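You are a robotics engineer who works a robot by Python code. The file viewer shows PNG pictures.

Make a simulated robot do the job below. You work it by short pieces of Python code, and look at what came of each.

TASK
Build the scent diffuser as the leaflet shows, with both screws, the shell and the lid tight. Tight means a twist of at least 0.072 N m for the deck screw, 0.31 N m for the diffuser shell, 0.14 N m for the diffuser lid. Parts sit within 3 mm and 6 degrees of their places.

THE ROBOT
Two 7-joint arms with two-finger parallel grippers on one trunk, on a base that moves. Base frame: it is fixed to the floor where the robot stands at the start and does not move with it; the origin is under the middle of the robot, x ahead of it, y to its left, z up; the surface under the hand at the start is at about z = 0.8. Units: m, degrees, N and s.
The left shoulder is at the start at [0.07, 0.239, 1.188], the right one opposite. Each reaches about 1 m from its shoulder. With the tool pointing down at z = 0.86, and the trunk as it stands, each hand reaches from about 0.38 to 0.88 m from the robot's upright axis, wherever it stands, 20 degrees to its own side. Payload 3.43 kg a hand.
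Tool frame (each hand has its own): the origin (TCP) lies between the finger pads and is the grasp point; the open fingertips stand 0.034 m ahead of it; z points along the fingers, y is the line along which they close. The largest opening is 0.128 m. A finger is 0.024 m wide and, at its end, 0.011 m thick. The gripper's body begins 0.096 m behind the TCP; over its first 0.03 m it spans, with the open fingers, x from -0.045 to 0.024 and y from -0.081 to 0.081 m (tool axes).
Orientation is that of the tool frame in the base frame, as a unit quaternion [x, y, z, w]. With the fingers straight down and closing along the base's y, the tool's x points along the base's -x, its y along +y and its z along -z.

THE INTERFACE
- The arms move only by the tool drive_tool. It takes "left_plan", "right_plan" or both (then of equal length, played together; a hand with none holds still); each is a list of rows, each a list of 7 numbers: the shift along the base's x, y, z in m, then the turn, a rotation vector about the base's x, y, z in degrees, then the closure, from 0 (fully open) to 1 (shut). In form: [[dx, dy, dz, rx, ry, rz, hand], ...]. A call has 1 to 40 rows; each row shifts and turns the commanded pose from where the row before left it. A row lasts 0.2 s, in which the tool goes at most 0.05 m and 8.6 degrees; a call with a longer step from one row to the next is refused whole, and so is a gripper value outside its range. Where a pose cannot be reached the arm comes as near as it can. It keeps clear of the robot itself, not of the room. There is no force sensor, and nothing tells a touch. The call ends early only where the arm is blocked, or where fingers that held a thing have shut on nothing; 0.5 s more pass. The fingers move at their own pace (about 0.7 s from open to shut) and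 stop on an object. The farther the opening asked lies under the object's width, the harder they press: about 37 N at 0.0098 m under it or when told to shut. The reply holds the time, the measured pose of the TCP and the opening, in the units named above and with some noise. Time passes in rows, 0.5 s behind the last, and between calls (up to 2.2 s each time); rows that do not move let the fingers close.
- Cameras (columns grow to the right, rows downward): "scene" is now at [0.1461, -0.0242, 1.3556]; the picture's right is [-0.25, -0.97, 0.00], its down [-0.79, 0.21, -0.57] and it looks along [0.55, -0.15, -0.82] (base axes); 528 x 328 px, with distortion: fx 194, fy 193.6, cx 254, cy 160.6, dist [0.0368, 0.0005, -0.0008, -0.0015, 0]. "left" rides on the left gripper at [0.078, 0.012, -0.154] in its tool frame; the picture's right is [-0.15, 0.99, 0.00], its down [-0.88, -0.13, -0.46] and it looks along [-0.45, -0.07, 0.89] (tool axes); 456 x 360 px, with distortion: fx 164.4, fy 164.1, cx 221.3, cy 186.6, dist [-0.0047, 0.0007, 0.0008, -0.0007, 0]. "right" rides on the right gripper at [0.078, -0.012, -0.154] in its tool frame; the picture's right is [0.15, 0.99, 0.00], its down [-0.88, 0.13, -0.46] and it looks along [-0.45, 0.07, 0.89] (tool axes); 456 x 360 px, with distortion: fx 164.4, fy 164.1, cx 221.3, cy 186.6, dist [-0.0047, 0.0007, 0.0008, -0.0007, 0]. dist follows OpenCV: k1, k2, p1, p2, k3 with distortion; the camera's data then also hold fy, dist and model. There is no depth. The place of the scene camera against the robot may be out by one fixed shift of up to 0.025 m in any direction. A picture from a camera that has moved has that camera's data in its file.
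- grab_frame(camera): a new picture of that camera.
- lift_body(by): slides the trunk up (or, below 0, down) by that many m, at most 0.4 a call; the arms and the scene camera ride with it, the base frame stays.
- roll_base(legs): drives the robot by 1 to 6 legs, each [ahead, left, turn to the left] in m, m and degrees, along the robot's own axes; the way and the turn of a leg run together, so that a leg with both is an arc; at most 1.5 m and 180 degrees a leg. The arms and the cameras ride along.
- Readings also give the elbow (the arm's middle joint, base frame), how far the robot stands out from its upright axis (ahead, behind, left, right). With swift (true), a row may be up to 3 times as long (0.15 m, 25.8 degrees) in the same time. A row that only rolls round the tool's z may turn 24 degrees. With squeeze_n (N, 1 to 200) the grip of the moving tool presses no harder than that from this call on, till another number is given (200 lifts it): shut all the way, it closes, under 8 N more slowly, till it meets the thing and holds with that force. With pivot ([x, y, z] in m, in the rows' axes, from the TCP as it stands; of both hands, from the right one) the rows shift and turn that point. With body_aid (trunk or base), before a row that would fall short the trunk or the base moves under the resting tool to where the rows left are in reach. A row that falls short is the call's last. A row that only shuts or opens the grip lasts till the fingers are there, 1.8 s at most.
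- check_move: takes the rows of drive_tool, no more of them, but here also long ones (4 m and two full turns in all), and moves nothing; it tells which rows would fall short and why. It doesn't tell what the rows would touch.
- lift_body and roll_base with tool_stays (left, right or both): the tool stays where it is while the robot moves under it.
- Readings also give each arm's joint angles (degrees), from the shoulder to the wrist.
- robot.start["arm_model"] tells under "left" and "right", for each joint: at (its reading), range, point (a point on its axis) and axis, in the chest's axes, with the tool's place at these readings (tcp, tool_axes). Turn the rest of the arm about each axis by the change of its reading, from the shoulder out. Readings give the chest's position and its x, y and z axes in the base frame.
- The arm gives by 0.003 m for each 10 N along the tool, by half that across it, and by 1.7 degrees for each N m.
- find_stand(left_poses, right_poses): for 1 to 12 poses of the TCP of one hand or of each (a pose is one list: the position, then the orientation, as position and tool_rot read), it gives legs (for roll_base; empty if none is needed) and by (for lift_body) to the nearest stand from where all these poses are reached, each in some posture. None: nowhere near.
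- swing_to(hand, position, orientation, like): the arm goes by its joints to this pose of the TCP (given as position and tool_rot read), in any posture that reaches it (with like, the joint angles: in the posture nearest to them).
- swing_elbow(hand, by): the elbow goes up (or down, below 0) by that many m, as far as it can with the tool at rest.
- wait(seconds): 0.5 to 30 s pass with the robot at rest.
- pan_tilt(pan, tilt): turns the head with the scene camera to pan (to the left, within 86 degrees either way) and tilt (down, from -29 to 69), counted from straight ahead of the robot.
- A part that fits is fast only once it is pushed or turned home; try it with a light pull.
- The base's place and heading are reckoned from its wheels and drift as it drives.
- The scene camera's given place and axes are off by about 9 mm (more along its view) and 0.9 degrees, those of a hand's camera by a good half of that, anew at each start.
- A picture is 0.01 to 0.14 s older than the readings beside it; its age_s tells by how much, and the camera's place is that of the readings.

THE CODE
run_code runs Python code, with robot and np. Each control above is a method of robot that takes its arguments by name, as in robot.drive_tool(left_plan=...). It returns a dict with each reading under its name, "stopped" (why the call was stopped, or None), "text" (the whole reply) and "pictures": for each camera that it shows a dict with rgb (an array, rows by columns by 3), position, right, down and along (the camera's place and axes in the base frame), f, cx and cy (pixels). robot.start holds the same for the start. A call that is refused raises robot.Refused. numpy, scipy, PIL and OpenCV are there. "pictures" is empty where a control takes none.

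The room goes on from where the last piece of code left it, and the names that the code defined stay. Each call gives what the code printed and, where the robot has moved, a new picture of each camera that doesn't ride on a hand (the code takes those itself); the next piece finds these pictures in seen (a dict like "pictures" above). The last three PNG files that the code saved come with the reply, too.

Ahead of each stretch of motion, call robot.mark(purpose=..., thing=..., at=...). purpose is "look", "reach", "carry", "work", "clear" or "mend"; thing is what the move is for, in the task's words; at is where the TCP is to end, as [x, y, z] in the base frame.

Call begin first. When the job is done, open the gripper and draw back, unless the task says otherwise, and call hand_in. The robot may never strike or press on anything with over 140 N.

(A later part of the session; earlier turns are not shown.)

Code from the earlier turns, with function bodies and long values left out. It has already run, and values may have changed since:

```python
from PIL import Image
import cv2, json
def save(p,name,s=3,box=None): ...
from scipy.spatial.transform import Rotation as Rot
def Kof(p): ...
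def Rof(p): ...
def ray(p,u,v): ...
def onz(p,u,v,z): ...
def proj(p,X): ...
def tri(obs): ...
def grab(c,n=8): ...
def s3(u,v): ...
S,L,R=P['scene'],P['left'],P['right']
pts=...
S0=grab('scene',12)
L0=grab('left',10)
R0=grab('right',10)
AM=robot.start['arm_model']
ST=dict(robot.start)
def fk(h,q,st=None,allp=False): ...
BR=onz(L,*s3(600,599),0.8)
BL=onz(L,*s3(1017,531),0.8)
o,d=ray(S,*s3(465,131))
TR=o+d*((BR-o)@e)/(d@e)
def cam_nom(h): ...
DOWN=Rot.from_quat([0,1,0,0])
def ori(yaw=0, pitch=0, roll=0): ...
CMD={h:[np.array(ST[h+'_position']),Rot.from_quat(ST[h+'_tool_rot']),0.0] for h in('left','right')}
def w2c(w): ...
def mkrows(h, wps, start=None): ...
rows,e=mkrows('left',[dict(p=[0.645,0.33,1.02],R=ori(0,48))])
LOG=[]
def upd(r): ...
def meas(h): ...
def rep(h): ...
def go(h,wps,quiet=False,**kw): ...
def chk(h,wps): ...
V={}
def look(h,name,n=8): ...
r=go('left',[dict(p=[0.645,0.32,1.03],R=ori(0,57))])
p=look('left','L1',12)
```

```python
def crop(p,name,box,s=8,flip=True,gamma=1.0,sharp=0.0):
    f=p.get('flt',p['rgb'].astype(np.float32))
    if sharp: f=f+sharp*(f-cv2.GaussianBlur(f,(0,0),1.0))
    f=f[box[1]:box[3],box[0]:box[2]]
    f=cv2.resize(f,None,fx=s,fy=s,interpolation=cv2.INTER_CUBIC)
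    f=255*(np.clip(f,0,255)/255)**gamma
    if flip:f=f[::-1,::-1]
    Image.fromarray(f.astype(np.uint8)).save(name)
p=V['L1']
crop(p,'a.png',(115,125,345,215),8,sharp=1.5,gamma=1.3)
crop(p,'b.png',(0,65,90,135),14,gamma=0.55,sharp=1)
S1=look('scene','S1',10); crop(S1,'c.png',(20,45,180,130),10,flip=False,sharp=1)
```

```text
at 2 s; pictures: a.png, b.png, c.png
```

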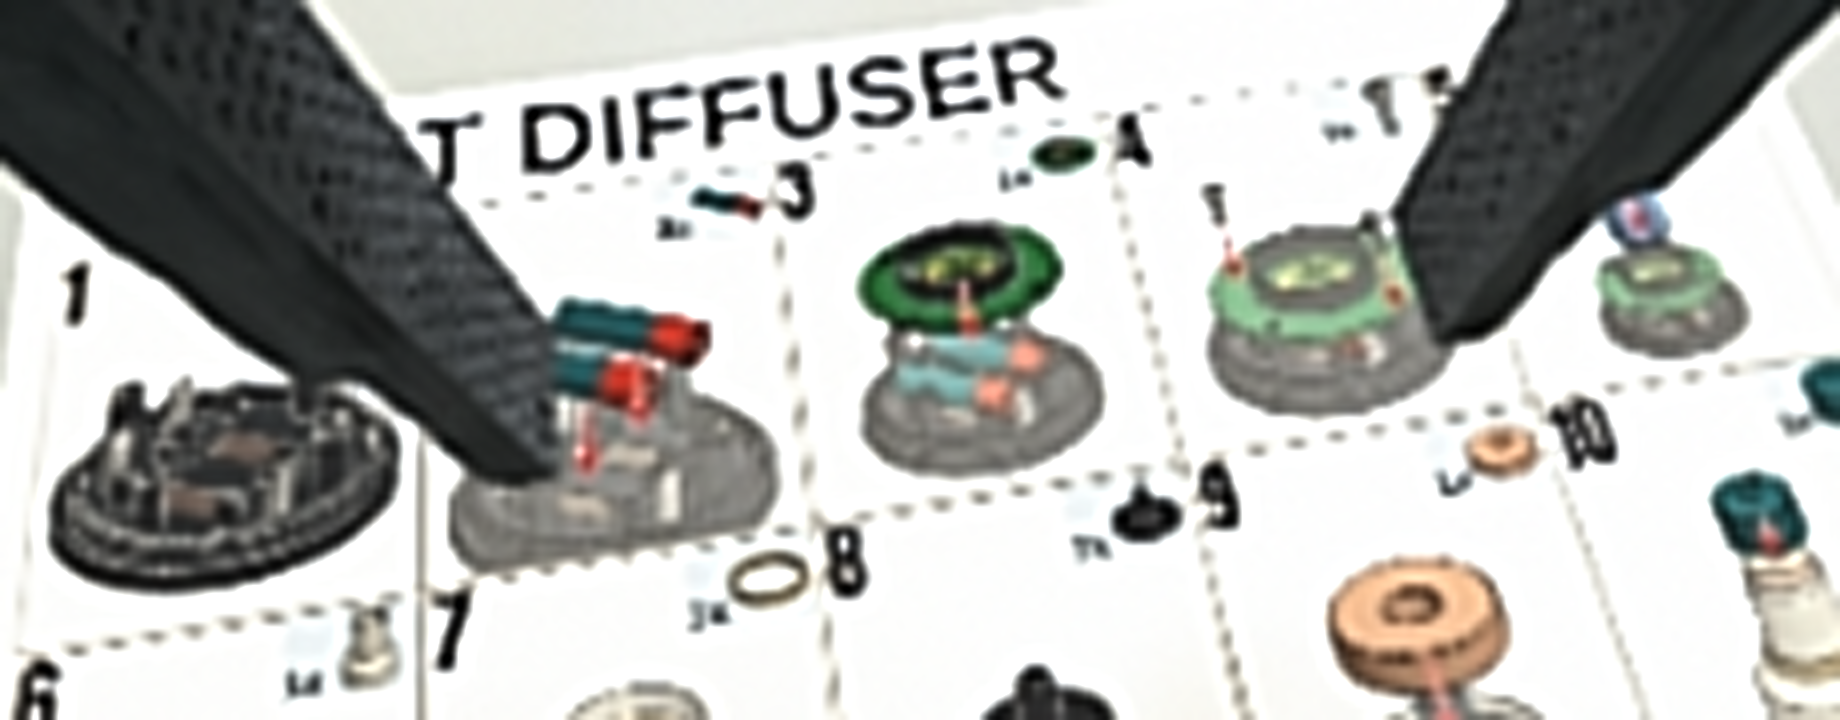

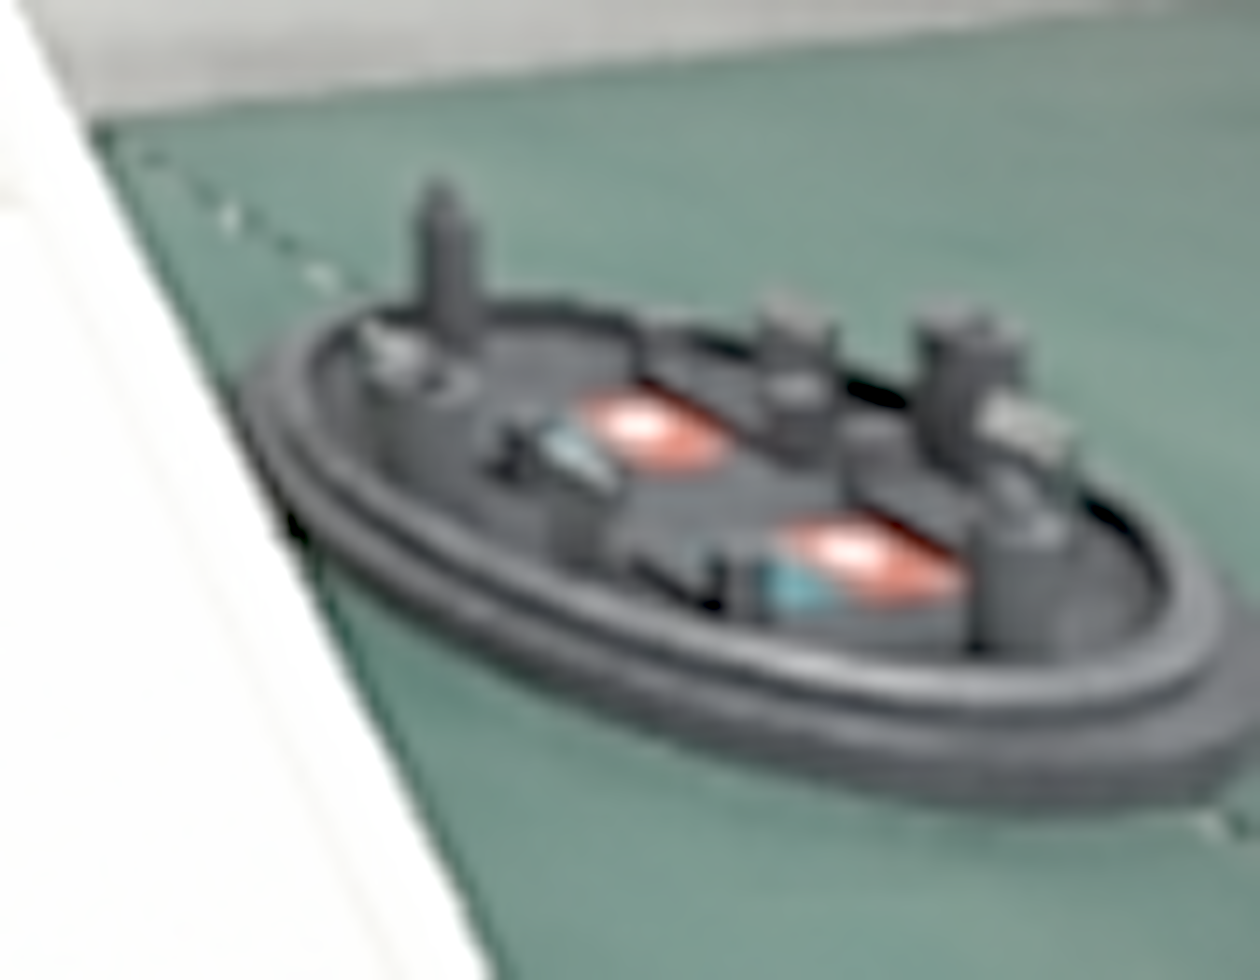

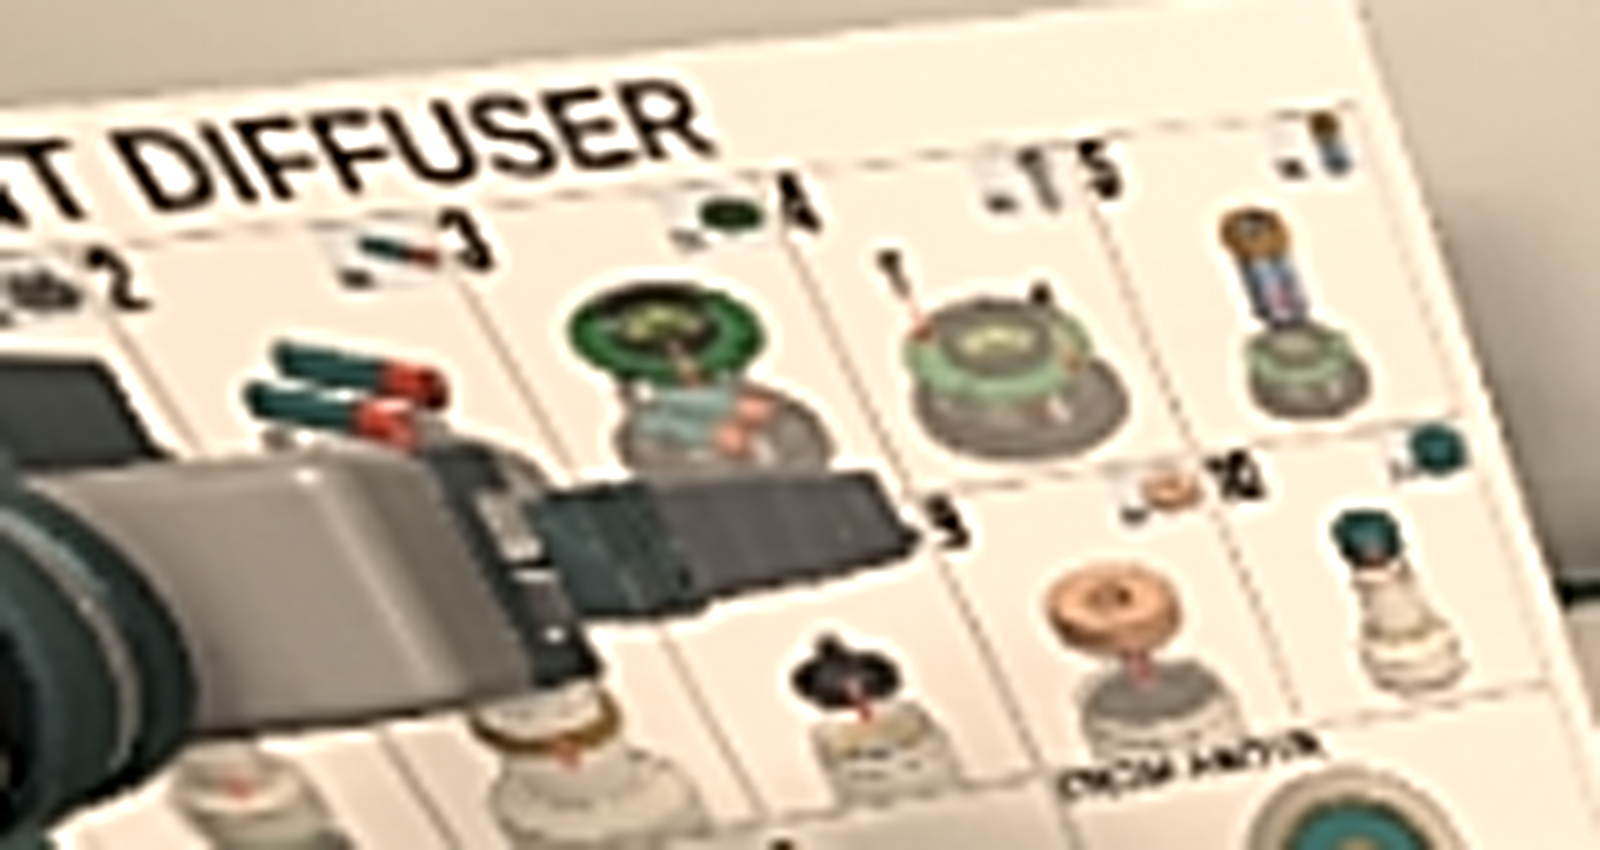

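```python
def ortho(p,xr,yr,z,res):
    xs=np.arange(xr[1],xr[0],-res);ys=np.arange(yr[1],yr[0],-res)
    X,Y=np.meshgrid(xs,ys,indexing='ij');uv=fproj(p,np.c_[X.ravel(),Y.ravel(),np.full(X.size,z)]).reshape(*X.shape,2).astype(np.float32)
    return cv2.remap(p['flt'],uv[...,0],uv[...,1],cv2.INTER_CUBIC)
def cproj(p,c):
    x=c[:,0]/c[:,2];y=c[:,1]/c[:,2];k1,k2,p1,p2,k3=p['dist'];r2=x*x+y*y;k=1+k1*r2+k2*r2*r2
    return np.c_[p['f']*(x*k+2*p1*x*y+p2*(r2+2*x*x))+p['cx'],p['fy']*(y*k+p1*(r2+2*y*y)+2*p2*x*y)+p['cy']]
def fproj(p,X): return cproj(p,(np.atleast_2d(X)-p['position'])@Rof(p))
def gridim(im,xr,yr,res,step):
    im=np.clip(im,0,255).astype(np.uint8).copy()
    for x in np.arange(np.ceil(xr[0]/step)*step,xr[1],step):
        v=int((xr[1]-x)/res);cv2.line(im,(0,v),(im.shape[1],v),(255,255,0),1);cv2.putText(im,'%.2f'%x,(2,v-2),0,0.5,(255,0,0),1)
    for y in np.arange(np.ceil(yr[0]/step)*step,yr[1],step):
        u=int((yr[1]-y)/res);cv2.line(im,(u,0),(u,im.shape[0]),(255,255,0),1);cv2.putText(im,'%.2f'%y,(u+2,12),0,0.5,(255,0,0),1)
    return im
xr,yr=(0.2,0.95),(-0.7,0.65)
Image.fromarray(gridim(ortho(V['S1'],xr,yr,0.815,0.0008),xr,yr,0.0008,0.1)).save('a.png')
crop(S1,'b.png',(0,40,264,280),5,flip=False)
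print('sleeve tops',tri([(S,*s3(550,514)),(L,*s3(535,428)),(R,*s3(1325,457))]),tri([(S,*s3(432,527)),(L,*s3(680,425))]))
print('frame top',tri([(S,*s3(245,598)),(L,*s3(872,332))]))
print('right leaflet 1',tri([(S,*s3(775,226)),(L,*s3(157,808)),(R,*s3(836,728))]))
B2=onz(R,*s3(793,404),0.8);B3=onz(R,*s3(277,397),0.8);print(B2,B3)
X1=tri([(S,*s3(775,226)),(L,*s3(157,808)),(R,*s3(836,728))])[0]
n=np.cross(B3-B2,X1-B2);o,d=ray(S,*s3(756,184));print('TL',o+d*((B2-o)@n)/(d@n))
```

```text
sleeve tops (array([0.4662, 0.1074, 0.9252]), [np.float64(0.023725829115543162), np.float64(0.011405034980812773), np.float64(0.022154358735128037)]) (array([0.4864, 0.2059, 0.8836]), [np.float64(0.00782902754231034), np.float64(0.007829027542310362)])
frame top (array([0.4402, 0.3331, 0.9074]), [np.float64(0.007509011151455094), np.float64(0.007509011151454915)])
right leaflet 1 (array([ 0.6449, -0.1653,  1.0357]), [np.float64(0.002958652960457165), np.float64(0.0020753454279252865), np.float64(0.002192686921684701)])
[ 0.5151 -0.1662  0.8   ] [ 0.5719 -0.5927  0.8   ]
TL [ 0.6622 -0.154   1.0698]
at 2 s; pictures: a.png, b.png
```

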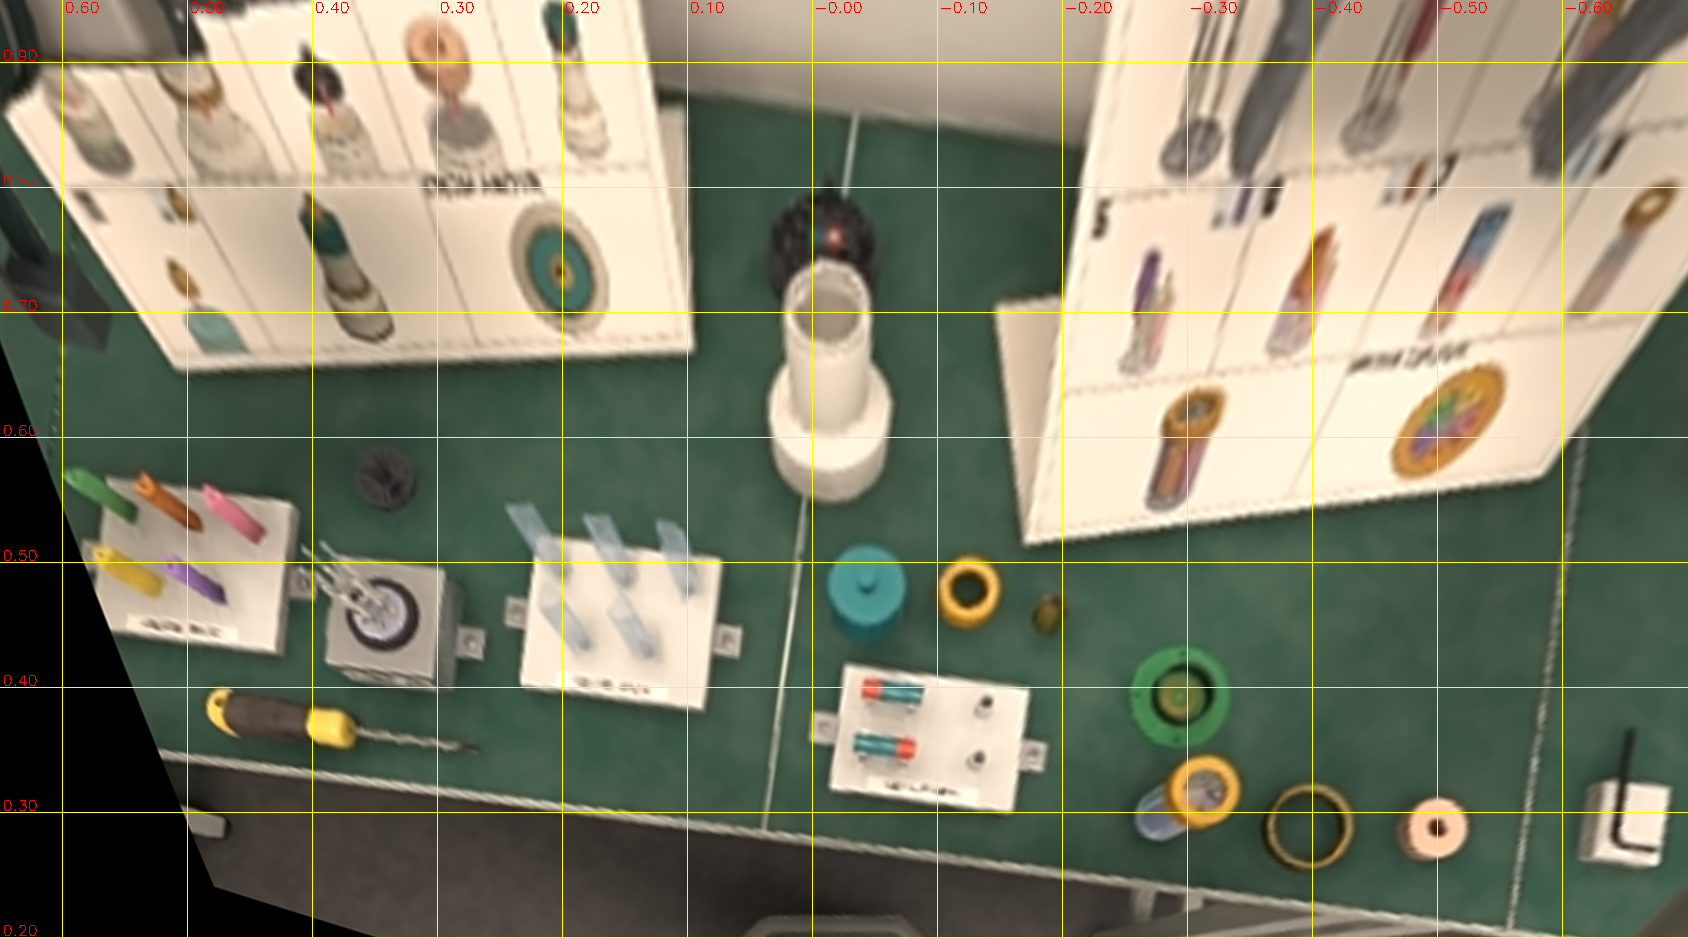

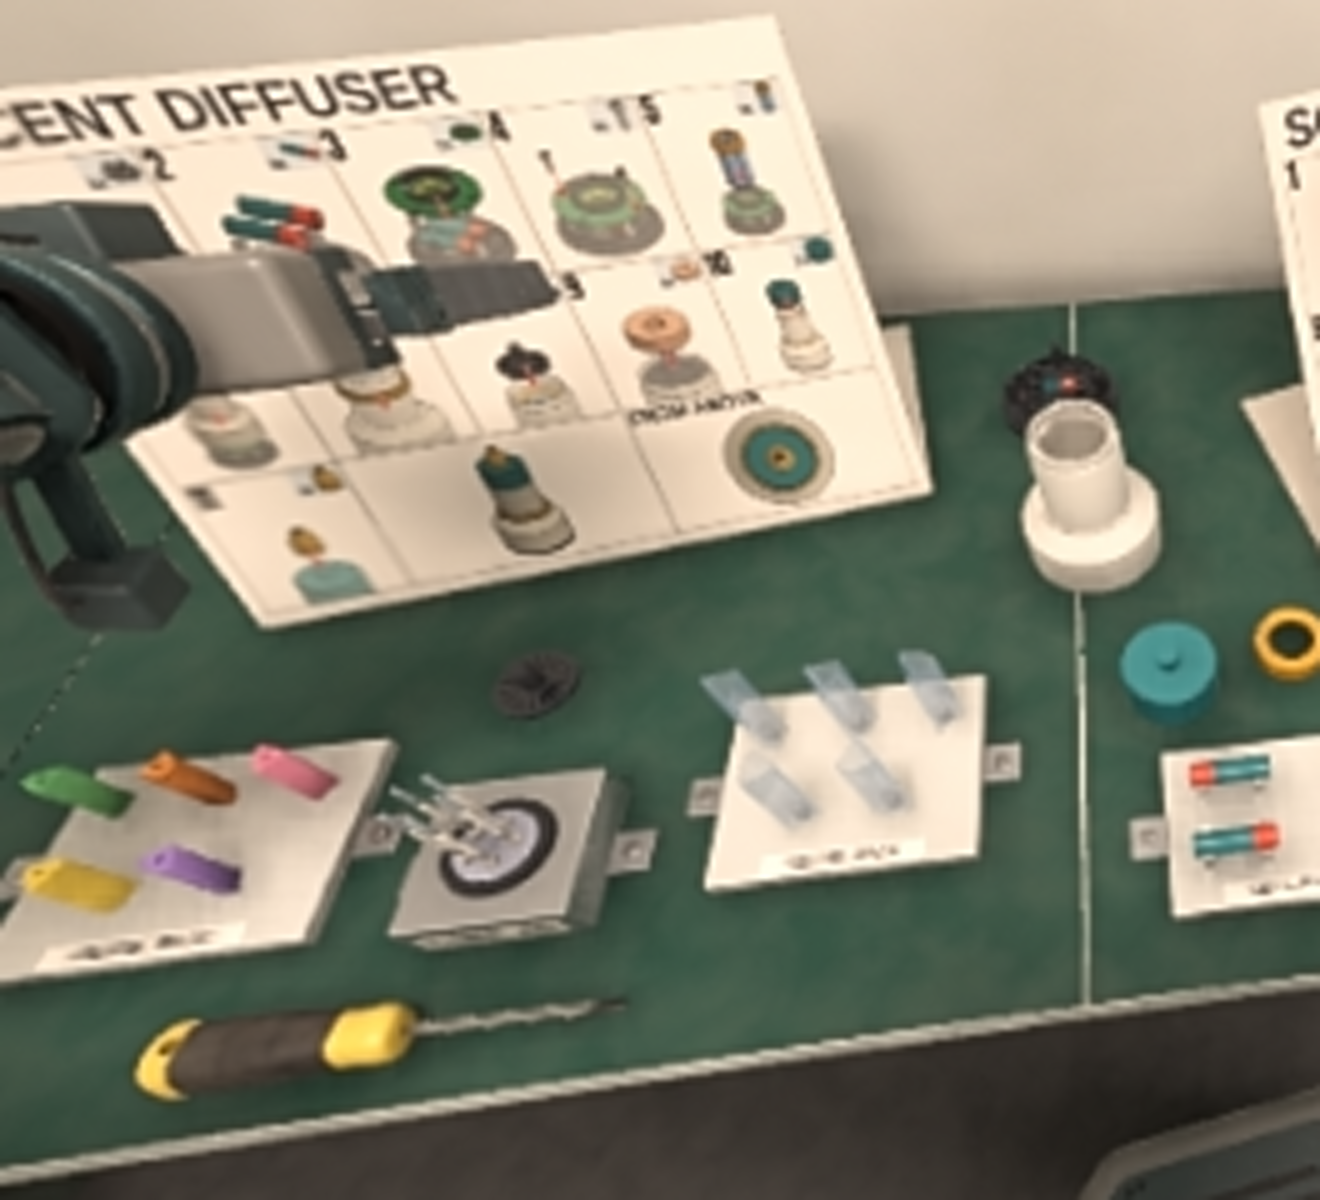

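```python
def pose(p,Rm): return [float(x) for x in [*p,*Rm.as_quat()]]
Lp=[pose([0.74,0,0.836],ori(90)),pose([0.59,0.13,0.835],ori(-90,50)),pose([0.36,0.39,0.84],ori(90)),pose([0.562,0.353,0.85],ori(0))]
Rp=[pose([0.345,-0.06,0.85],ori(-99)),pose([0.59,0.11,0.85],ori(0)),pose([0.59,0.11,0.85],ori(-180)),pose([0.59,0.11,1.06],ori(-90)),pose([0.29,-0.28,0.89],ori(-90)),pose([0.29,-0.28,0.97],ori(-90)),pose([0.28,-0.40,0.836],ori(-90)),pose([0.28,-0.5,0.836],ori(-90)),pose([0.335,-0.13,0.86],ori(-90))]
print(robot.find_stand(left_poses=Lp,right_poses=Rp)['text'])
for x in Rp: print(x[:3],robot.find_stand(right_poses=[x])['text'])
for x in Lp: print(x[:3],robot.find_stand(left_poses=[x])['text'])
from scipy.optimize import least_squares
def ik(h,p,Rm,q0,dz=0,wreg=0.02):
    st=dict(ST); st['chest position']=np.array(ST['chest position'])+[0,0,dz]
    lo,hi=np.array(AM[h]['range']).T; q0=np.clip(q0,lo+.01,hi-.01)
    def f(q):
        a,b=fk(h,q,st); return np.r_[(a-p)*1000,np.degrees(Rot.from_matrix(b@Rm.as_matrix().T).as_rotvec())*3,(q-q0)*wreg]
    s=least_squares(f,q0,bounds=(lo,hi)); return s.x.round(0),np.linalg.norm(s.fun[:6]).round(1),fk(h,s.x,st,True)[2][3].round(2)
for dz in (0,0.12):
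  for h,ps in(('left',Lp),('right',Rp)):
    for x in ps:
        q0=np.array(ST[h+'_joint angles']);q0[6]=0 if h=='right' else -40; q0[4]=-90
        print(dz,h,x[:3],*ik(h,np.array(x[:3]),Rot.from_quat(x[3:]),q0,dz))
```

```text
legs: [[0.15, 0.15, 0.0], [0.0, 0.0, -30.0]]
by: 0.2
[0.345, -0.06, 0.85] legs: []
by: 0.0
[0.59, 0.11, 0.85] legs: [[0.075, 0.0, 0.0]]
by: 0.0
[0.59, 0.11, 0.85] legs: [[0.075, 0.0, 0.0]]
by: 0.0
[0.59, 0.11, 1.06] legs: [[0.0, 0.075, 0.0]]
by: 0.0
[0.29, -0.28, 0.89] legs: []
by: 0.2
[0.29, -0.28, 0.97] legs: []
by: -0.2
[0.28, -0.4, 0.836] legs: []
by: 0.1
[0.28, -0.5, 0.836] legs: []
by: 0.0
[0.335, -0.13, 0.86] legs: []
by: 0.1
[0.74, 0.0, 0.836] legs: [[0.15, 0.0, 0.0]]
by: 0.0
[0.59, 0.13, 0.835] legs: []
by: 0.0
[0.36, 0.39, 0.84] legs: []
by: 0.0
[0.562, 0.353, 0.85] legs: []
by: 0.0
0 left [0.74, 0.0, 0.836] [ 80.   3. -88.  50. -99.  84. -42.] 0.0 [0.49 0.23 1.11]
0 left [0.59, 0.13, 0.835] [ 103.   34. -147.   97. -164.  -28. -124.] 1.5 [0.43 0.47 1.24]
0 left [0.36, 0.39, 0.84] [  65.   80.  -85.  138. -108.   80.  -31.] 0.0 [0.16 0.66 1.14]
0 left [0.562, 0.353, 0.85] [  77.   58.  -88.  106.  -99.   83. -131.] 0.0 [0.32 0.58 1.13]
0 right [0.345, -0.06, 0.85] [  58.   22.  -78.  138. -111.  111.   28.] 0.0 [ 0.42 -0.37  0.98]
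0 right [0.59, 0.11, 0.85] [  75.    1.  -85.   79. -105.   92. -103.] 0.0 [ 0.49 -0.21  1.08]
0 right [0.59, 0.11, 0.85] [  66.   -2.  -70.   79. -118.  104.   73.] 0.0 [ 0.46 -0.2   1.02]
0 right [0.59, 0.11, 1.06] [ 88.  -2. -69.  79. -96. 110. -11.] 0.0 [ 0.5  -0.2   1.19]
0 right [0.29, -0.28, 0.89] [ 44.  60. -50. 144. -91. 106. -13.] 46.5 [ 0.25 -0.6   1.03]
0 right [0.29, -0.28, 0.97] [ 53.  57. -40. 144. -73. 115.  -5.] 51.0 [ 0.28 -0.59  1.05]
0 right [0.28, -0.4, 0.836] [  56.   90.  -83.  144. -109.   74.  -34.] 13.6 [ 0.1  -0.67  1.17]
0 right [0.28, -0.5, 0.836] [  63.  102.  -91.  137. -107.   67.  -52.] 0.0 [ 0.02 -0.67  1.21]
0 right [0.335, -0.13, 0.86] [  58.   33.  -75.  144. -107.  109.   15.] 5.9 [ 0.39 -0.45  1.  ]
0.12 left [0.74, 0.0, 0.836] [  71.   -3.  -90.   35. -102.   75.  -50.] 0.1 [0.47 0.18 1.17]
0.12 left [0.59, 0.13, 0.835] [  86.   32. -142.   84. -164.  -29. -131.] 0.0 [0.44 0.45 1.26]
0.12 left [0.36, 0.39, 0.84] [  53.   74.  -91.  128. -123.   68.  -29.] 0.0 [0.19 0.64 1.22]
0.12 left [0.562, 0.353, 0.85] [  69.   54.  -95.   99. -106.   71. -132.] 0.0 [0.33 0.57 1.21]
0.12 right [0.345, -0.06, 0.85] [  47.   25.  -86.  129. -129.  102.   17.] 0.0 [ 0.37 -0.39  1.04]
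0.12 right [0.59, 0.11, 0.85] [  68.   -1.  -91.   71. -111.   82. -107.] 0.0 [ 0.47 -0.2   1.14]
0.12 right [0.59, 0.11, 0.85] [  57.   -2.  -74.   70. -127.   94.   67.] 0.0 [ 0.43 -0.19  1.08]
0.12 right [0.59, 0.11, 1.06] [  79.   -0.  -75.   81. -104.  103.  -12.] 0.0 [ 0.49 -0.21  1.23]
0.12 right [0.29, -0.28, 0.89] [  44.   64.  -80.  144. -123.   87.  -11.] 15.3 [ 0.23 -0.61  1.15]
0.12 right [0.29, -0.28, 0.97] [  45.   63.  -61.  144. -101.   98.  -14.] 39.5 [ 0.24 -0.61  1.16]
0.12 right [0.28, -0.4, 0.836] [  43.   81.  -91.  137. -132.   65.  -25.] 0.0 [ 0.13 -0.66  1.24]
0.12 right [0.28, -0.5, 0.836] [  48.   91.  -96.  127. -123.   53.  -43.] 0.0 [ 0.08 -0.67  1.29]
0.12 right [0.335, -0.13, 0.86] [  47.   36.  -85.  136. -129.   99.    5.] 0.0 [ 0.34 -0.47  1.06]
at 2 s; pictures: scene
```

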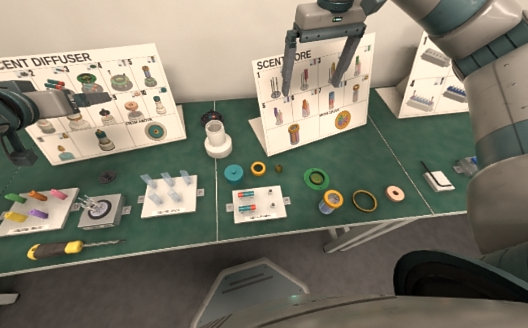

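```python
Lp=[pose([0.59,0.13,0.835],ori(-90,50)),pose([0.36,0.39,0.84],ori(90)),pose([0.562,0.353,0.85],ori(0))]
Rp2=Rp+[pose([0.74,0,0.836],ori(0))]
for off in ([-0.03,0.18,0.08],[-0.02,0.18,0.1],[0,0.18,0.1],[0,0.2,0.12]):
    sh=lambda ps:[[x[0]-off[0],x[1]-off[1],x[2]-off[2]]+x[3:] for x in ps]
    print(off)
    for x in Lp:
        r=robot.find_stand(left_poses=sh([x]))
        if r['legs'] or r['by']: print('  L',x[:3],r['legs'],r['by'])
    for x in Rp2:
        r=robot.find_stand(right_poses=sh([x]))
        if r['legs'] or r['by']: print('  R',x[:3],r['legs'],r['by'])
print(onz(L,420,17,0),onz(S,15,300,0))
```

```text
[-0.03, 0.18, 0.08]
  L [0.59, 0.13, 0.835] [] -0.1
  R [0.74, 0.0, 0.836] [[0.15, 0.0, 0.0]] 0.0
[-0.02, 0.18, 0.1]
  L [0.59, 0.13, 0.835] [] -0.1
  R [0.74, 0.0, 0.836] [[0.15, 0.0, 0.0]] 0.0
[0, 0.18, 0.1]
  R [0.74, 0.0, 0.836] [[0.075, 0.0, 0.0]] -0.1
[0, 0.2, 0.12]
  L [0.59, 0.13, 0.835] [] -0.1
  R [0.74, 0.0, 0.836] [[0.075, 0.0, 0.0]] -0.1
[0.1366 1.3822 0.    ] [0.4925 1.2184 0.    ]
at 2 s; pictures: scene
```

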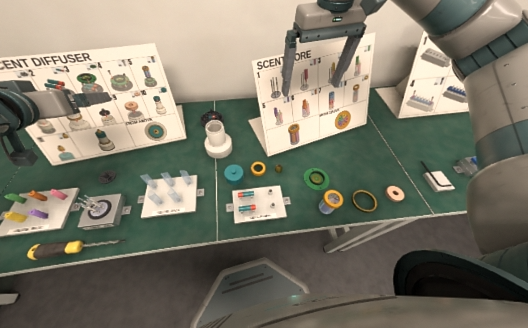

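```python
def boxpts(x,y,z,d=0.008):
    g=[np.linspace(a,b,max(2,int((b-a)/d)+2)) for a,b in(x,y,z)]
    G=np.stack(np.meshgrid(*g,indexing='ij'),-1);m=np.ones(G.shape[:3],bool);m[1:-1,1:-1,1:-1]=False;return G[m]
def handpts(h,w):
    s=1 if h=='left' else -1; o={}
    o['finger']=np.vstack([boxpts((-.012,.012),(w/2,w/2+.012),(0,.034),.004)*[1,k,1] for k in(1,-1)]+[boxpts((-.02,.02),(w/2,w/2+.018),(-.096,0))*[1,k,1] for k in(1,-1)])
    o['body']=np.vstack([boxpts((-.045,.024),(-.081,.081),(-.126,-.096)),boxpts((-.05,.032),(-.07,.07),(-.175,-.126))])
    a=np.linspace(0,2*np.pi,24);o['wrist']=np.vstack([np.c_[.056*np.cos(a),.056*np.sin(a),a*0+z] for z in np.arange(-.29,-.17,.01)])
    t,Rc=cam_nom(h);o['cam']=boxpts((-.024,.024),(-.028,.024),(-.035,.003))@Rc.T+t
    return o
def sd_box(X,c,Rm,hs):
    q=np.abs((X-c)@Rm)-hs;return np.linalg.norm(np.maximum(q,0),axis=1)+np.minimum(q.max(1),0)
def sd_cyl(X,c,r,top):
    q=np.c_[np.linalg.norm(X[:,:2]-c,axis=1)-r,X[:,2]-top];return np.linalg.norm(np.maximum(q,0),axis=1)+np.minimum(q.max(1),0)
def leafbox(a,b):
    a=np.array(a);b=np.array(b);e=(b-a)/np.linalg.norm(b-a);f=np.cross(e,[0,0,1]);u=f*np.cos(np.radians(62))+np.array([0,0,np.sin(np.radians(62))])
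    return ('b',(a+b)/2+u*.158,np.array([e,u,np.cross(e,u)]).T,np.array([np.linalg.norm(b-a)/2,.158,.003]))
RT=Rot.from_euler('z',-7.5,degrees=True).as_matrix()
OB={'leafL':leafbox([.668,.105,.8],[.651,.533,.8]),'leafR':leafbox([.572,-.595,.8],[.515,-.168,.8]),
'shell':('c',[.591,-.017],.046,.86),'neck':('c',[.591,-.017],.028,.922),'sleeves':('b',[.455,.155,.84],RT,np.array([.04,.06,.05])),'sltray':('b',[.445,.155,.8],RT,np.array([.062,.073,.015])),
'frame':('c',[.445,.345],.025,.91),'fix':('b',[.44,.345,.8],RT,np.array([.05,.05,.035])),'wicks':('b',[.49,.51,.8],RT,np.array([.06,.08,.07])),'holder':('c',[.562,.353],.025,.83),
'lid':('c',[.465,-.04],.03,.85),'yring':('c',[.47,-.123],.025,.818),'core':('c',[.29,-.262],.025,.9),'tray':('b',[.353,-.092,.8],RT,np.array([.05,.075,.035]))}
def clear(h,wps,start=None,skip=(),lim=0.04):
    rows,e=mkrows(h,wps,start);p,Rc,c=start or CMD[h];best={}
    for i,r_ in enumerate(rows):
        for k in range(2):
            p=p+np.array(r_[:3])/2;Rc=Rot.from_rotvec(np.radians(r_[3:6])/2)*Rc
            for part,X in handpts(h,.128*(1-r_[6])).items():
                X=Rc.apply(X)+p
                for nm,o in list(OB.items())+[('table',None)]:
                    if nm in skip: continue
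                    d=(X[:,2]-.8 if o is None else sd_box(X,*o[1:]) if o[0]=='b' else sd_cyl(X,*o[1:])).min()
                    if d<best.get(nm,(lim,))[0]: best[nm]=(round(float(d),3),part,i)
    print(h,len(rows),'rows; near:',best)
def overlay(p,name,box,s,curves,flip=False,gamma=1.0,sharp=0.5,ret=False):
    f=p['flt']; f=f+sharp*(f-cv2.GaussianBlur(f,(0,0),1.0))
    box=[max(0,int(box[0])),max(0,int(box[1])),min(f.shape[1],int(box[2])),min(f.shape[0],int(box[3]))]
    f=cv2.resize(f[box[1]:box[3],box[0]:box[2]],None,fx=s,fy=s,interpolation=cv2.INTER_CUBIC)
    f=(255*(np.clip(f,0,255)/255)**gamma).astype(np.uint8)
    cols=[(255,0,0),(0,255,255),(255,255,0),(255,0,255),(0,255,0),(0,0,255)]
    for i,uv in enumerate(curves):
        for u,v in np.atleast_2d(uv):
            if abs(u)<2e3 and abs(v)<2e3: cv2.circle(f,(int(round((u-box[0]+.5)*s-.5)),int(round((v-box[1]+.5)*s-.5))),1,cols[i%6],-1)
    if flip:f=np.ascontiguousarray(f[::-1,::-1])
    else:
        st=10 if s>=5 else 20
        for u in range(-(-box[0]//st)*st,box[2],st):
            x=int((u-box[0]+.5)*s);cv2.line(f,(x,0),(x,8),(255,0,0),1);cv2.putText(f,str(u),(x-12,20),0,.4,(255,60,60),1)
        for v in range(-(-box[1]//st)*st,box[3],st):
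            y=int((v-box[1]+.5)*s);cv2.line(f,(0,y),(8,y),(255,0,0),1);cv2.putText(f,str(v),(10,y+4),0,.4,(255,60,60),1)
    if ret: return f
    Image.fromarray(f).save(name)
pl,Rl=meas('left')
overlay(S1,'a.png',(0,65,130,180),9,[fproj(S1,Rl.apply(X[::3])+pl) for X in handpts('left',.128).values()])
def tproj(h,X,p=None):
    t,Rc=cam_nom(h);return cproj(p or V['L0'],(np.atleast_2d(X)-t)@Rc)
def tipbox(w):
    zs=np.linspace(0,.034,18);xs=np.linspace(-.012,.012,25)
    X=np.vstack([np.c_[xs,xs*0+w/2,xs*0+.034],np.c_[zs*0+.012,zs*0+w/2,zs],np.c_[zs*0-.012,zs*0+w/2,zs],np.c_[np.full(11,.012),w/2+np.linspace(0,.011,11),np.full(11,.034)]])
    return np.vstack([X,X*[1,-1,1]])
overlay(L0,'b.png',(100,130,380,260),6,[tproj('left',tipbox(.128))])
overlay(R0,'c.png',(70,130,350,260),6,[tproj('right',tipbox(.128))])
```

```text
at 2 s; pictures: a.png, b.png, c.png
```

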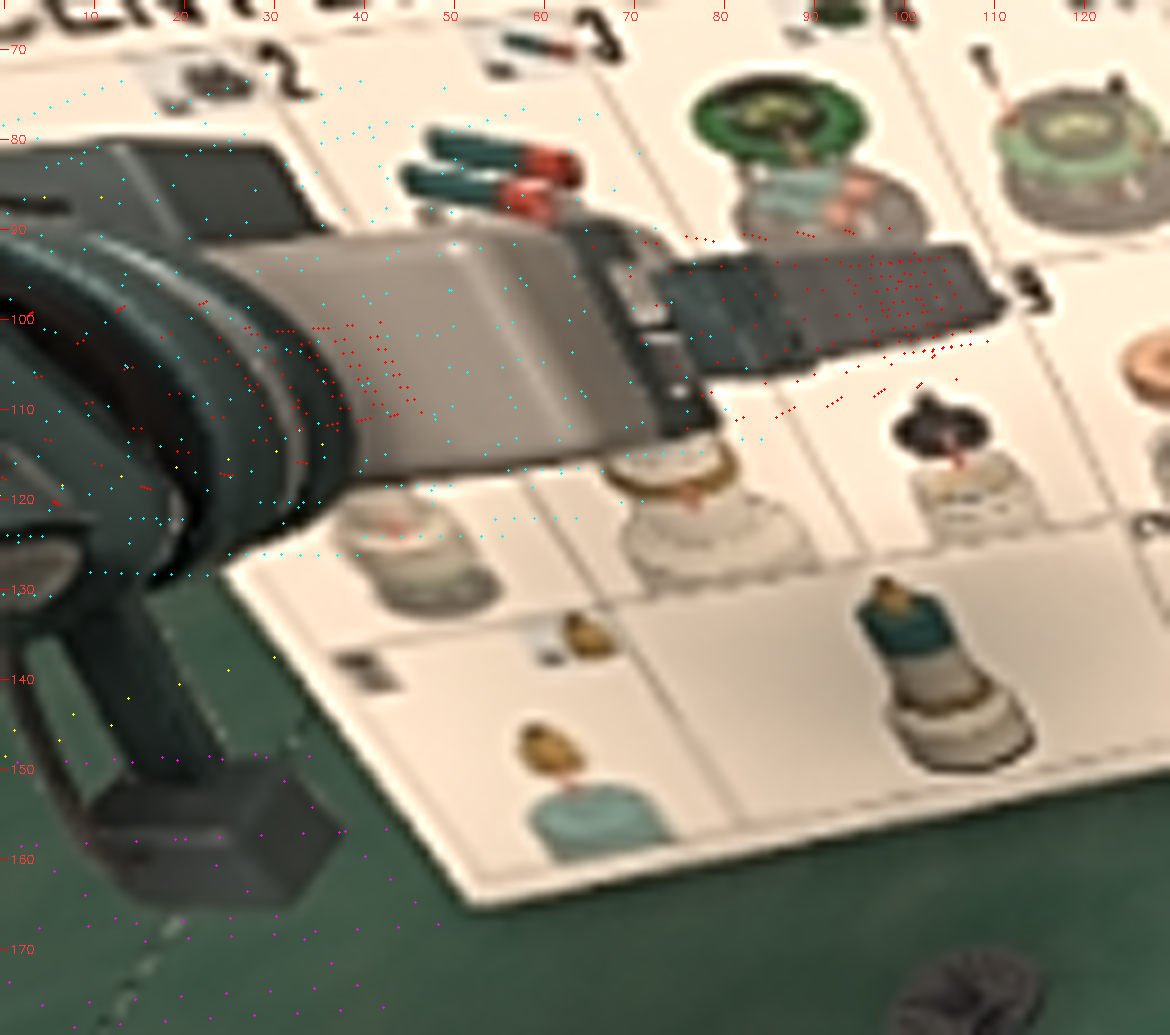

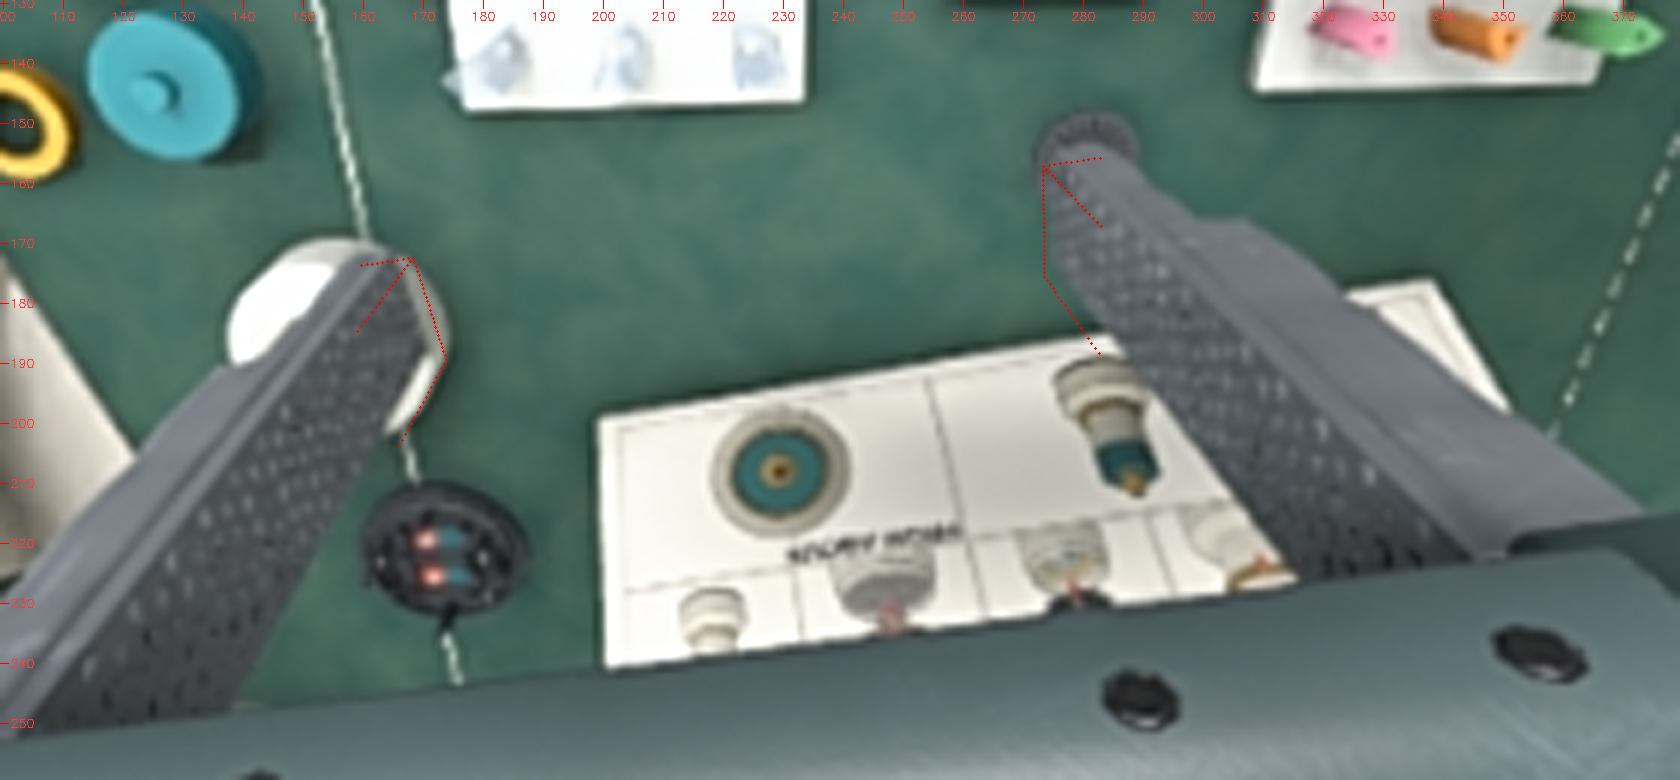

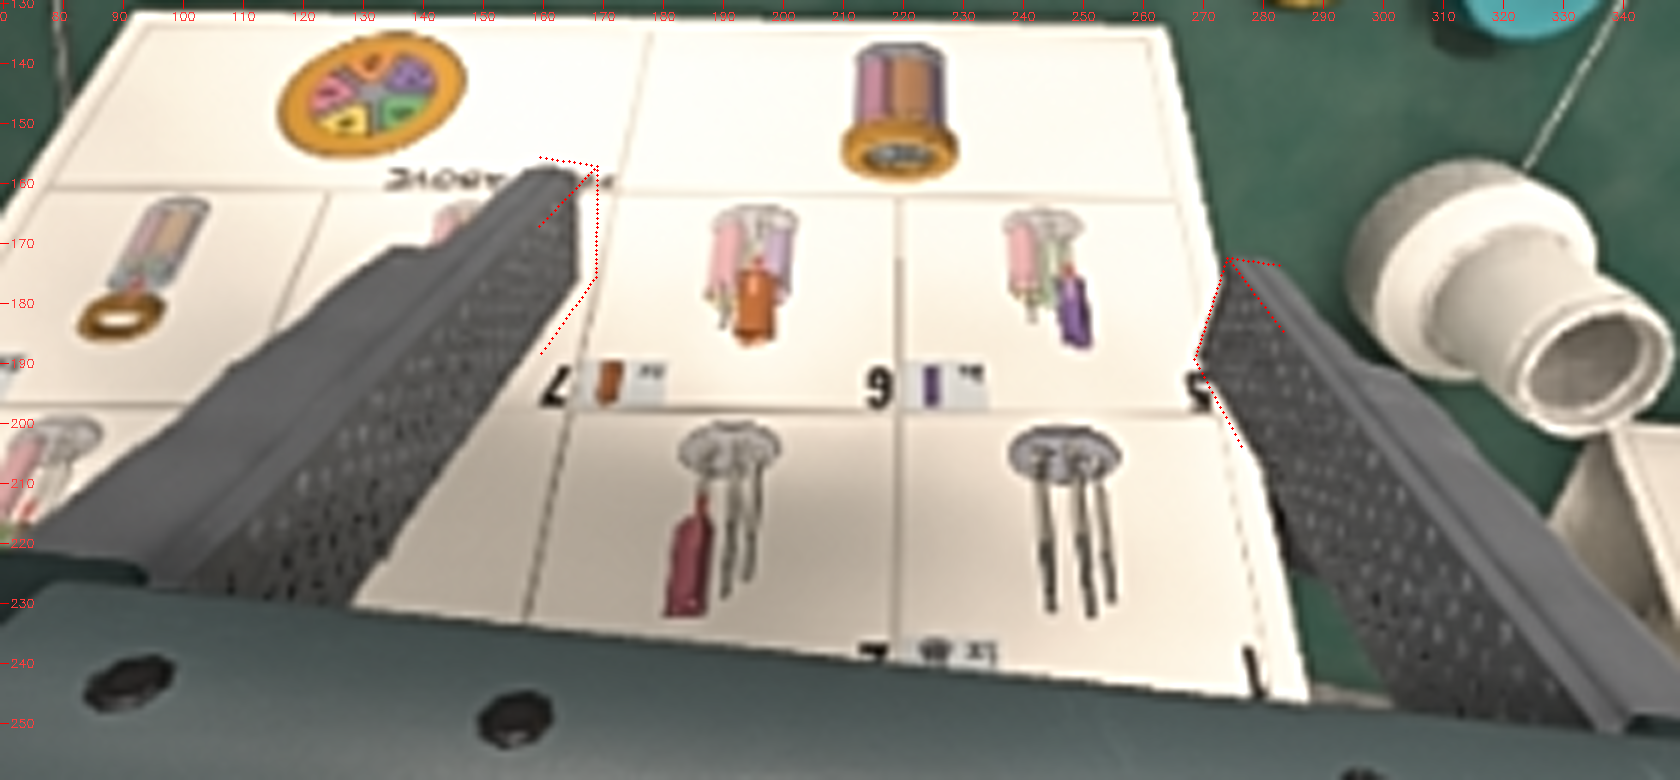

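```python
robot.mark(purpose='reach',thing='diffuser base',at=[0.538,-0.09,1.13])
r=robot.roll_base(legs=[[0.0,0.18,0.0]]);upd(r);print(r['stopped'])
r=robot.lift_body(by=0.06);upd(r);print(r['text'])
for h in('left','right'): CMD[h]=[*meas(h),0.0]
for h,nm in(('left','L2'),('right','R2'),('scene','S2')): look(h,nm,10); save(V[nm],nm+'.png')
```

```text
None
t: 5.6
left_position: [0.6446, 0.5011, 1.0889]
left_tool_rot: [0.001, 0.879, 0.002, 0.477]
left_width: 0.1282
left_joint angles: [73.8, 64.4, -75.3, 131.6, -148.7, 72.9, -107.6]
left_elbow: [0.2769, 0.7956, 1.1948]
right_position: [0.5379, -0.0882, 1.1331]
right_tool_rot: [0.0, 1.0, 0.0, -0.001]
right_width: 0.1281
right_joint angles: [82.8, 47.1, -59.2, 113.3, -84.3, 115.3, -113.9]
right_elbow: [0.3802, -0.3518, 1.2228]
trunk travel left (down, up): [-0.727, 0.213]
robot x, y, heading: [0.0013, 0.1811, 0.3]
stands out: [0.681, 0.299, 0.686, 0.617]
chest position: [0.0047, 0.1804, 1.2467]
chest axes: [[1.0, -0.0001, -0.0039], [0.0001, 1.0, -0.0003], [0.0039, 0.0003, 1.0]]
head pan, tilt: [-14.8, 55.0]
at 6 s; pictures: scene, L2.png, R2.png, S2.png
```

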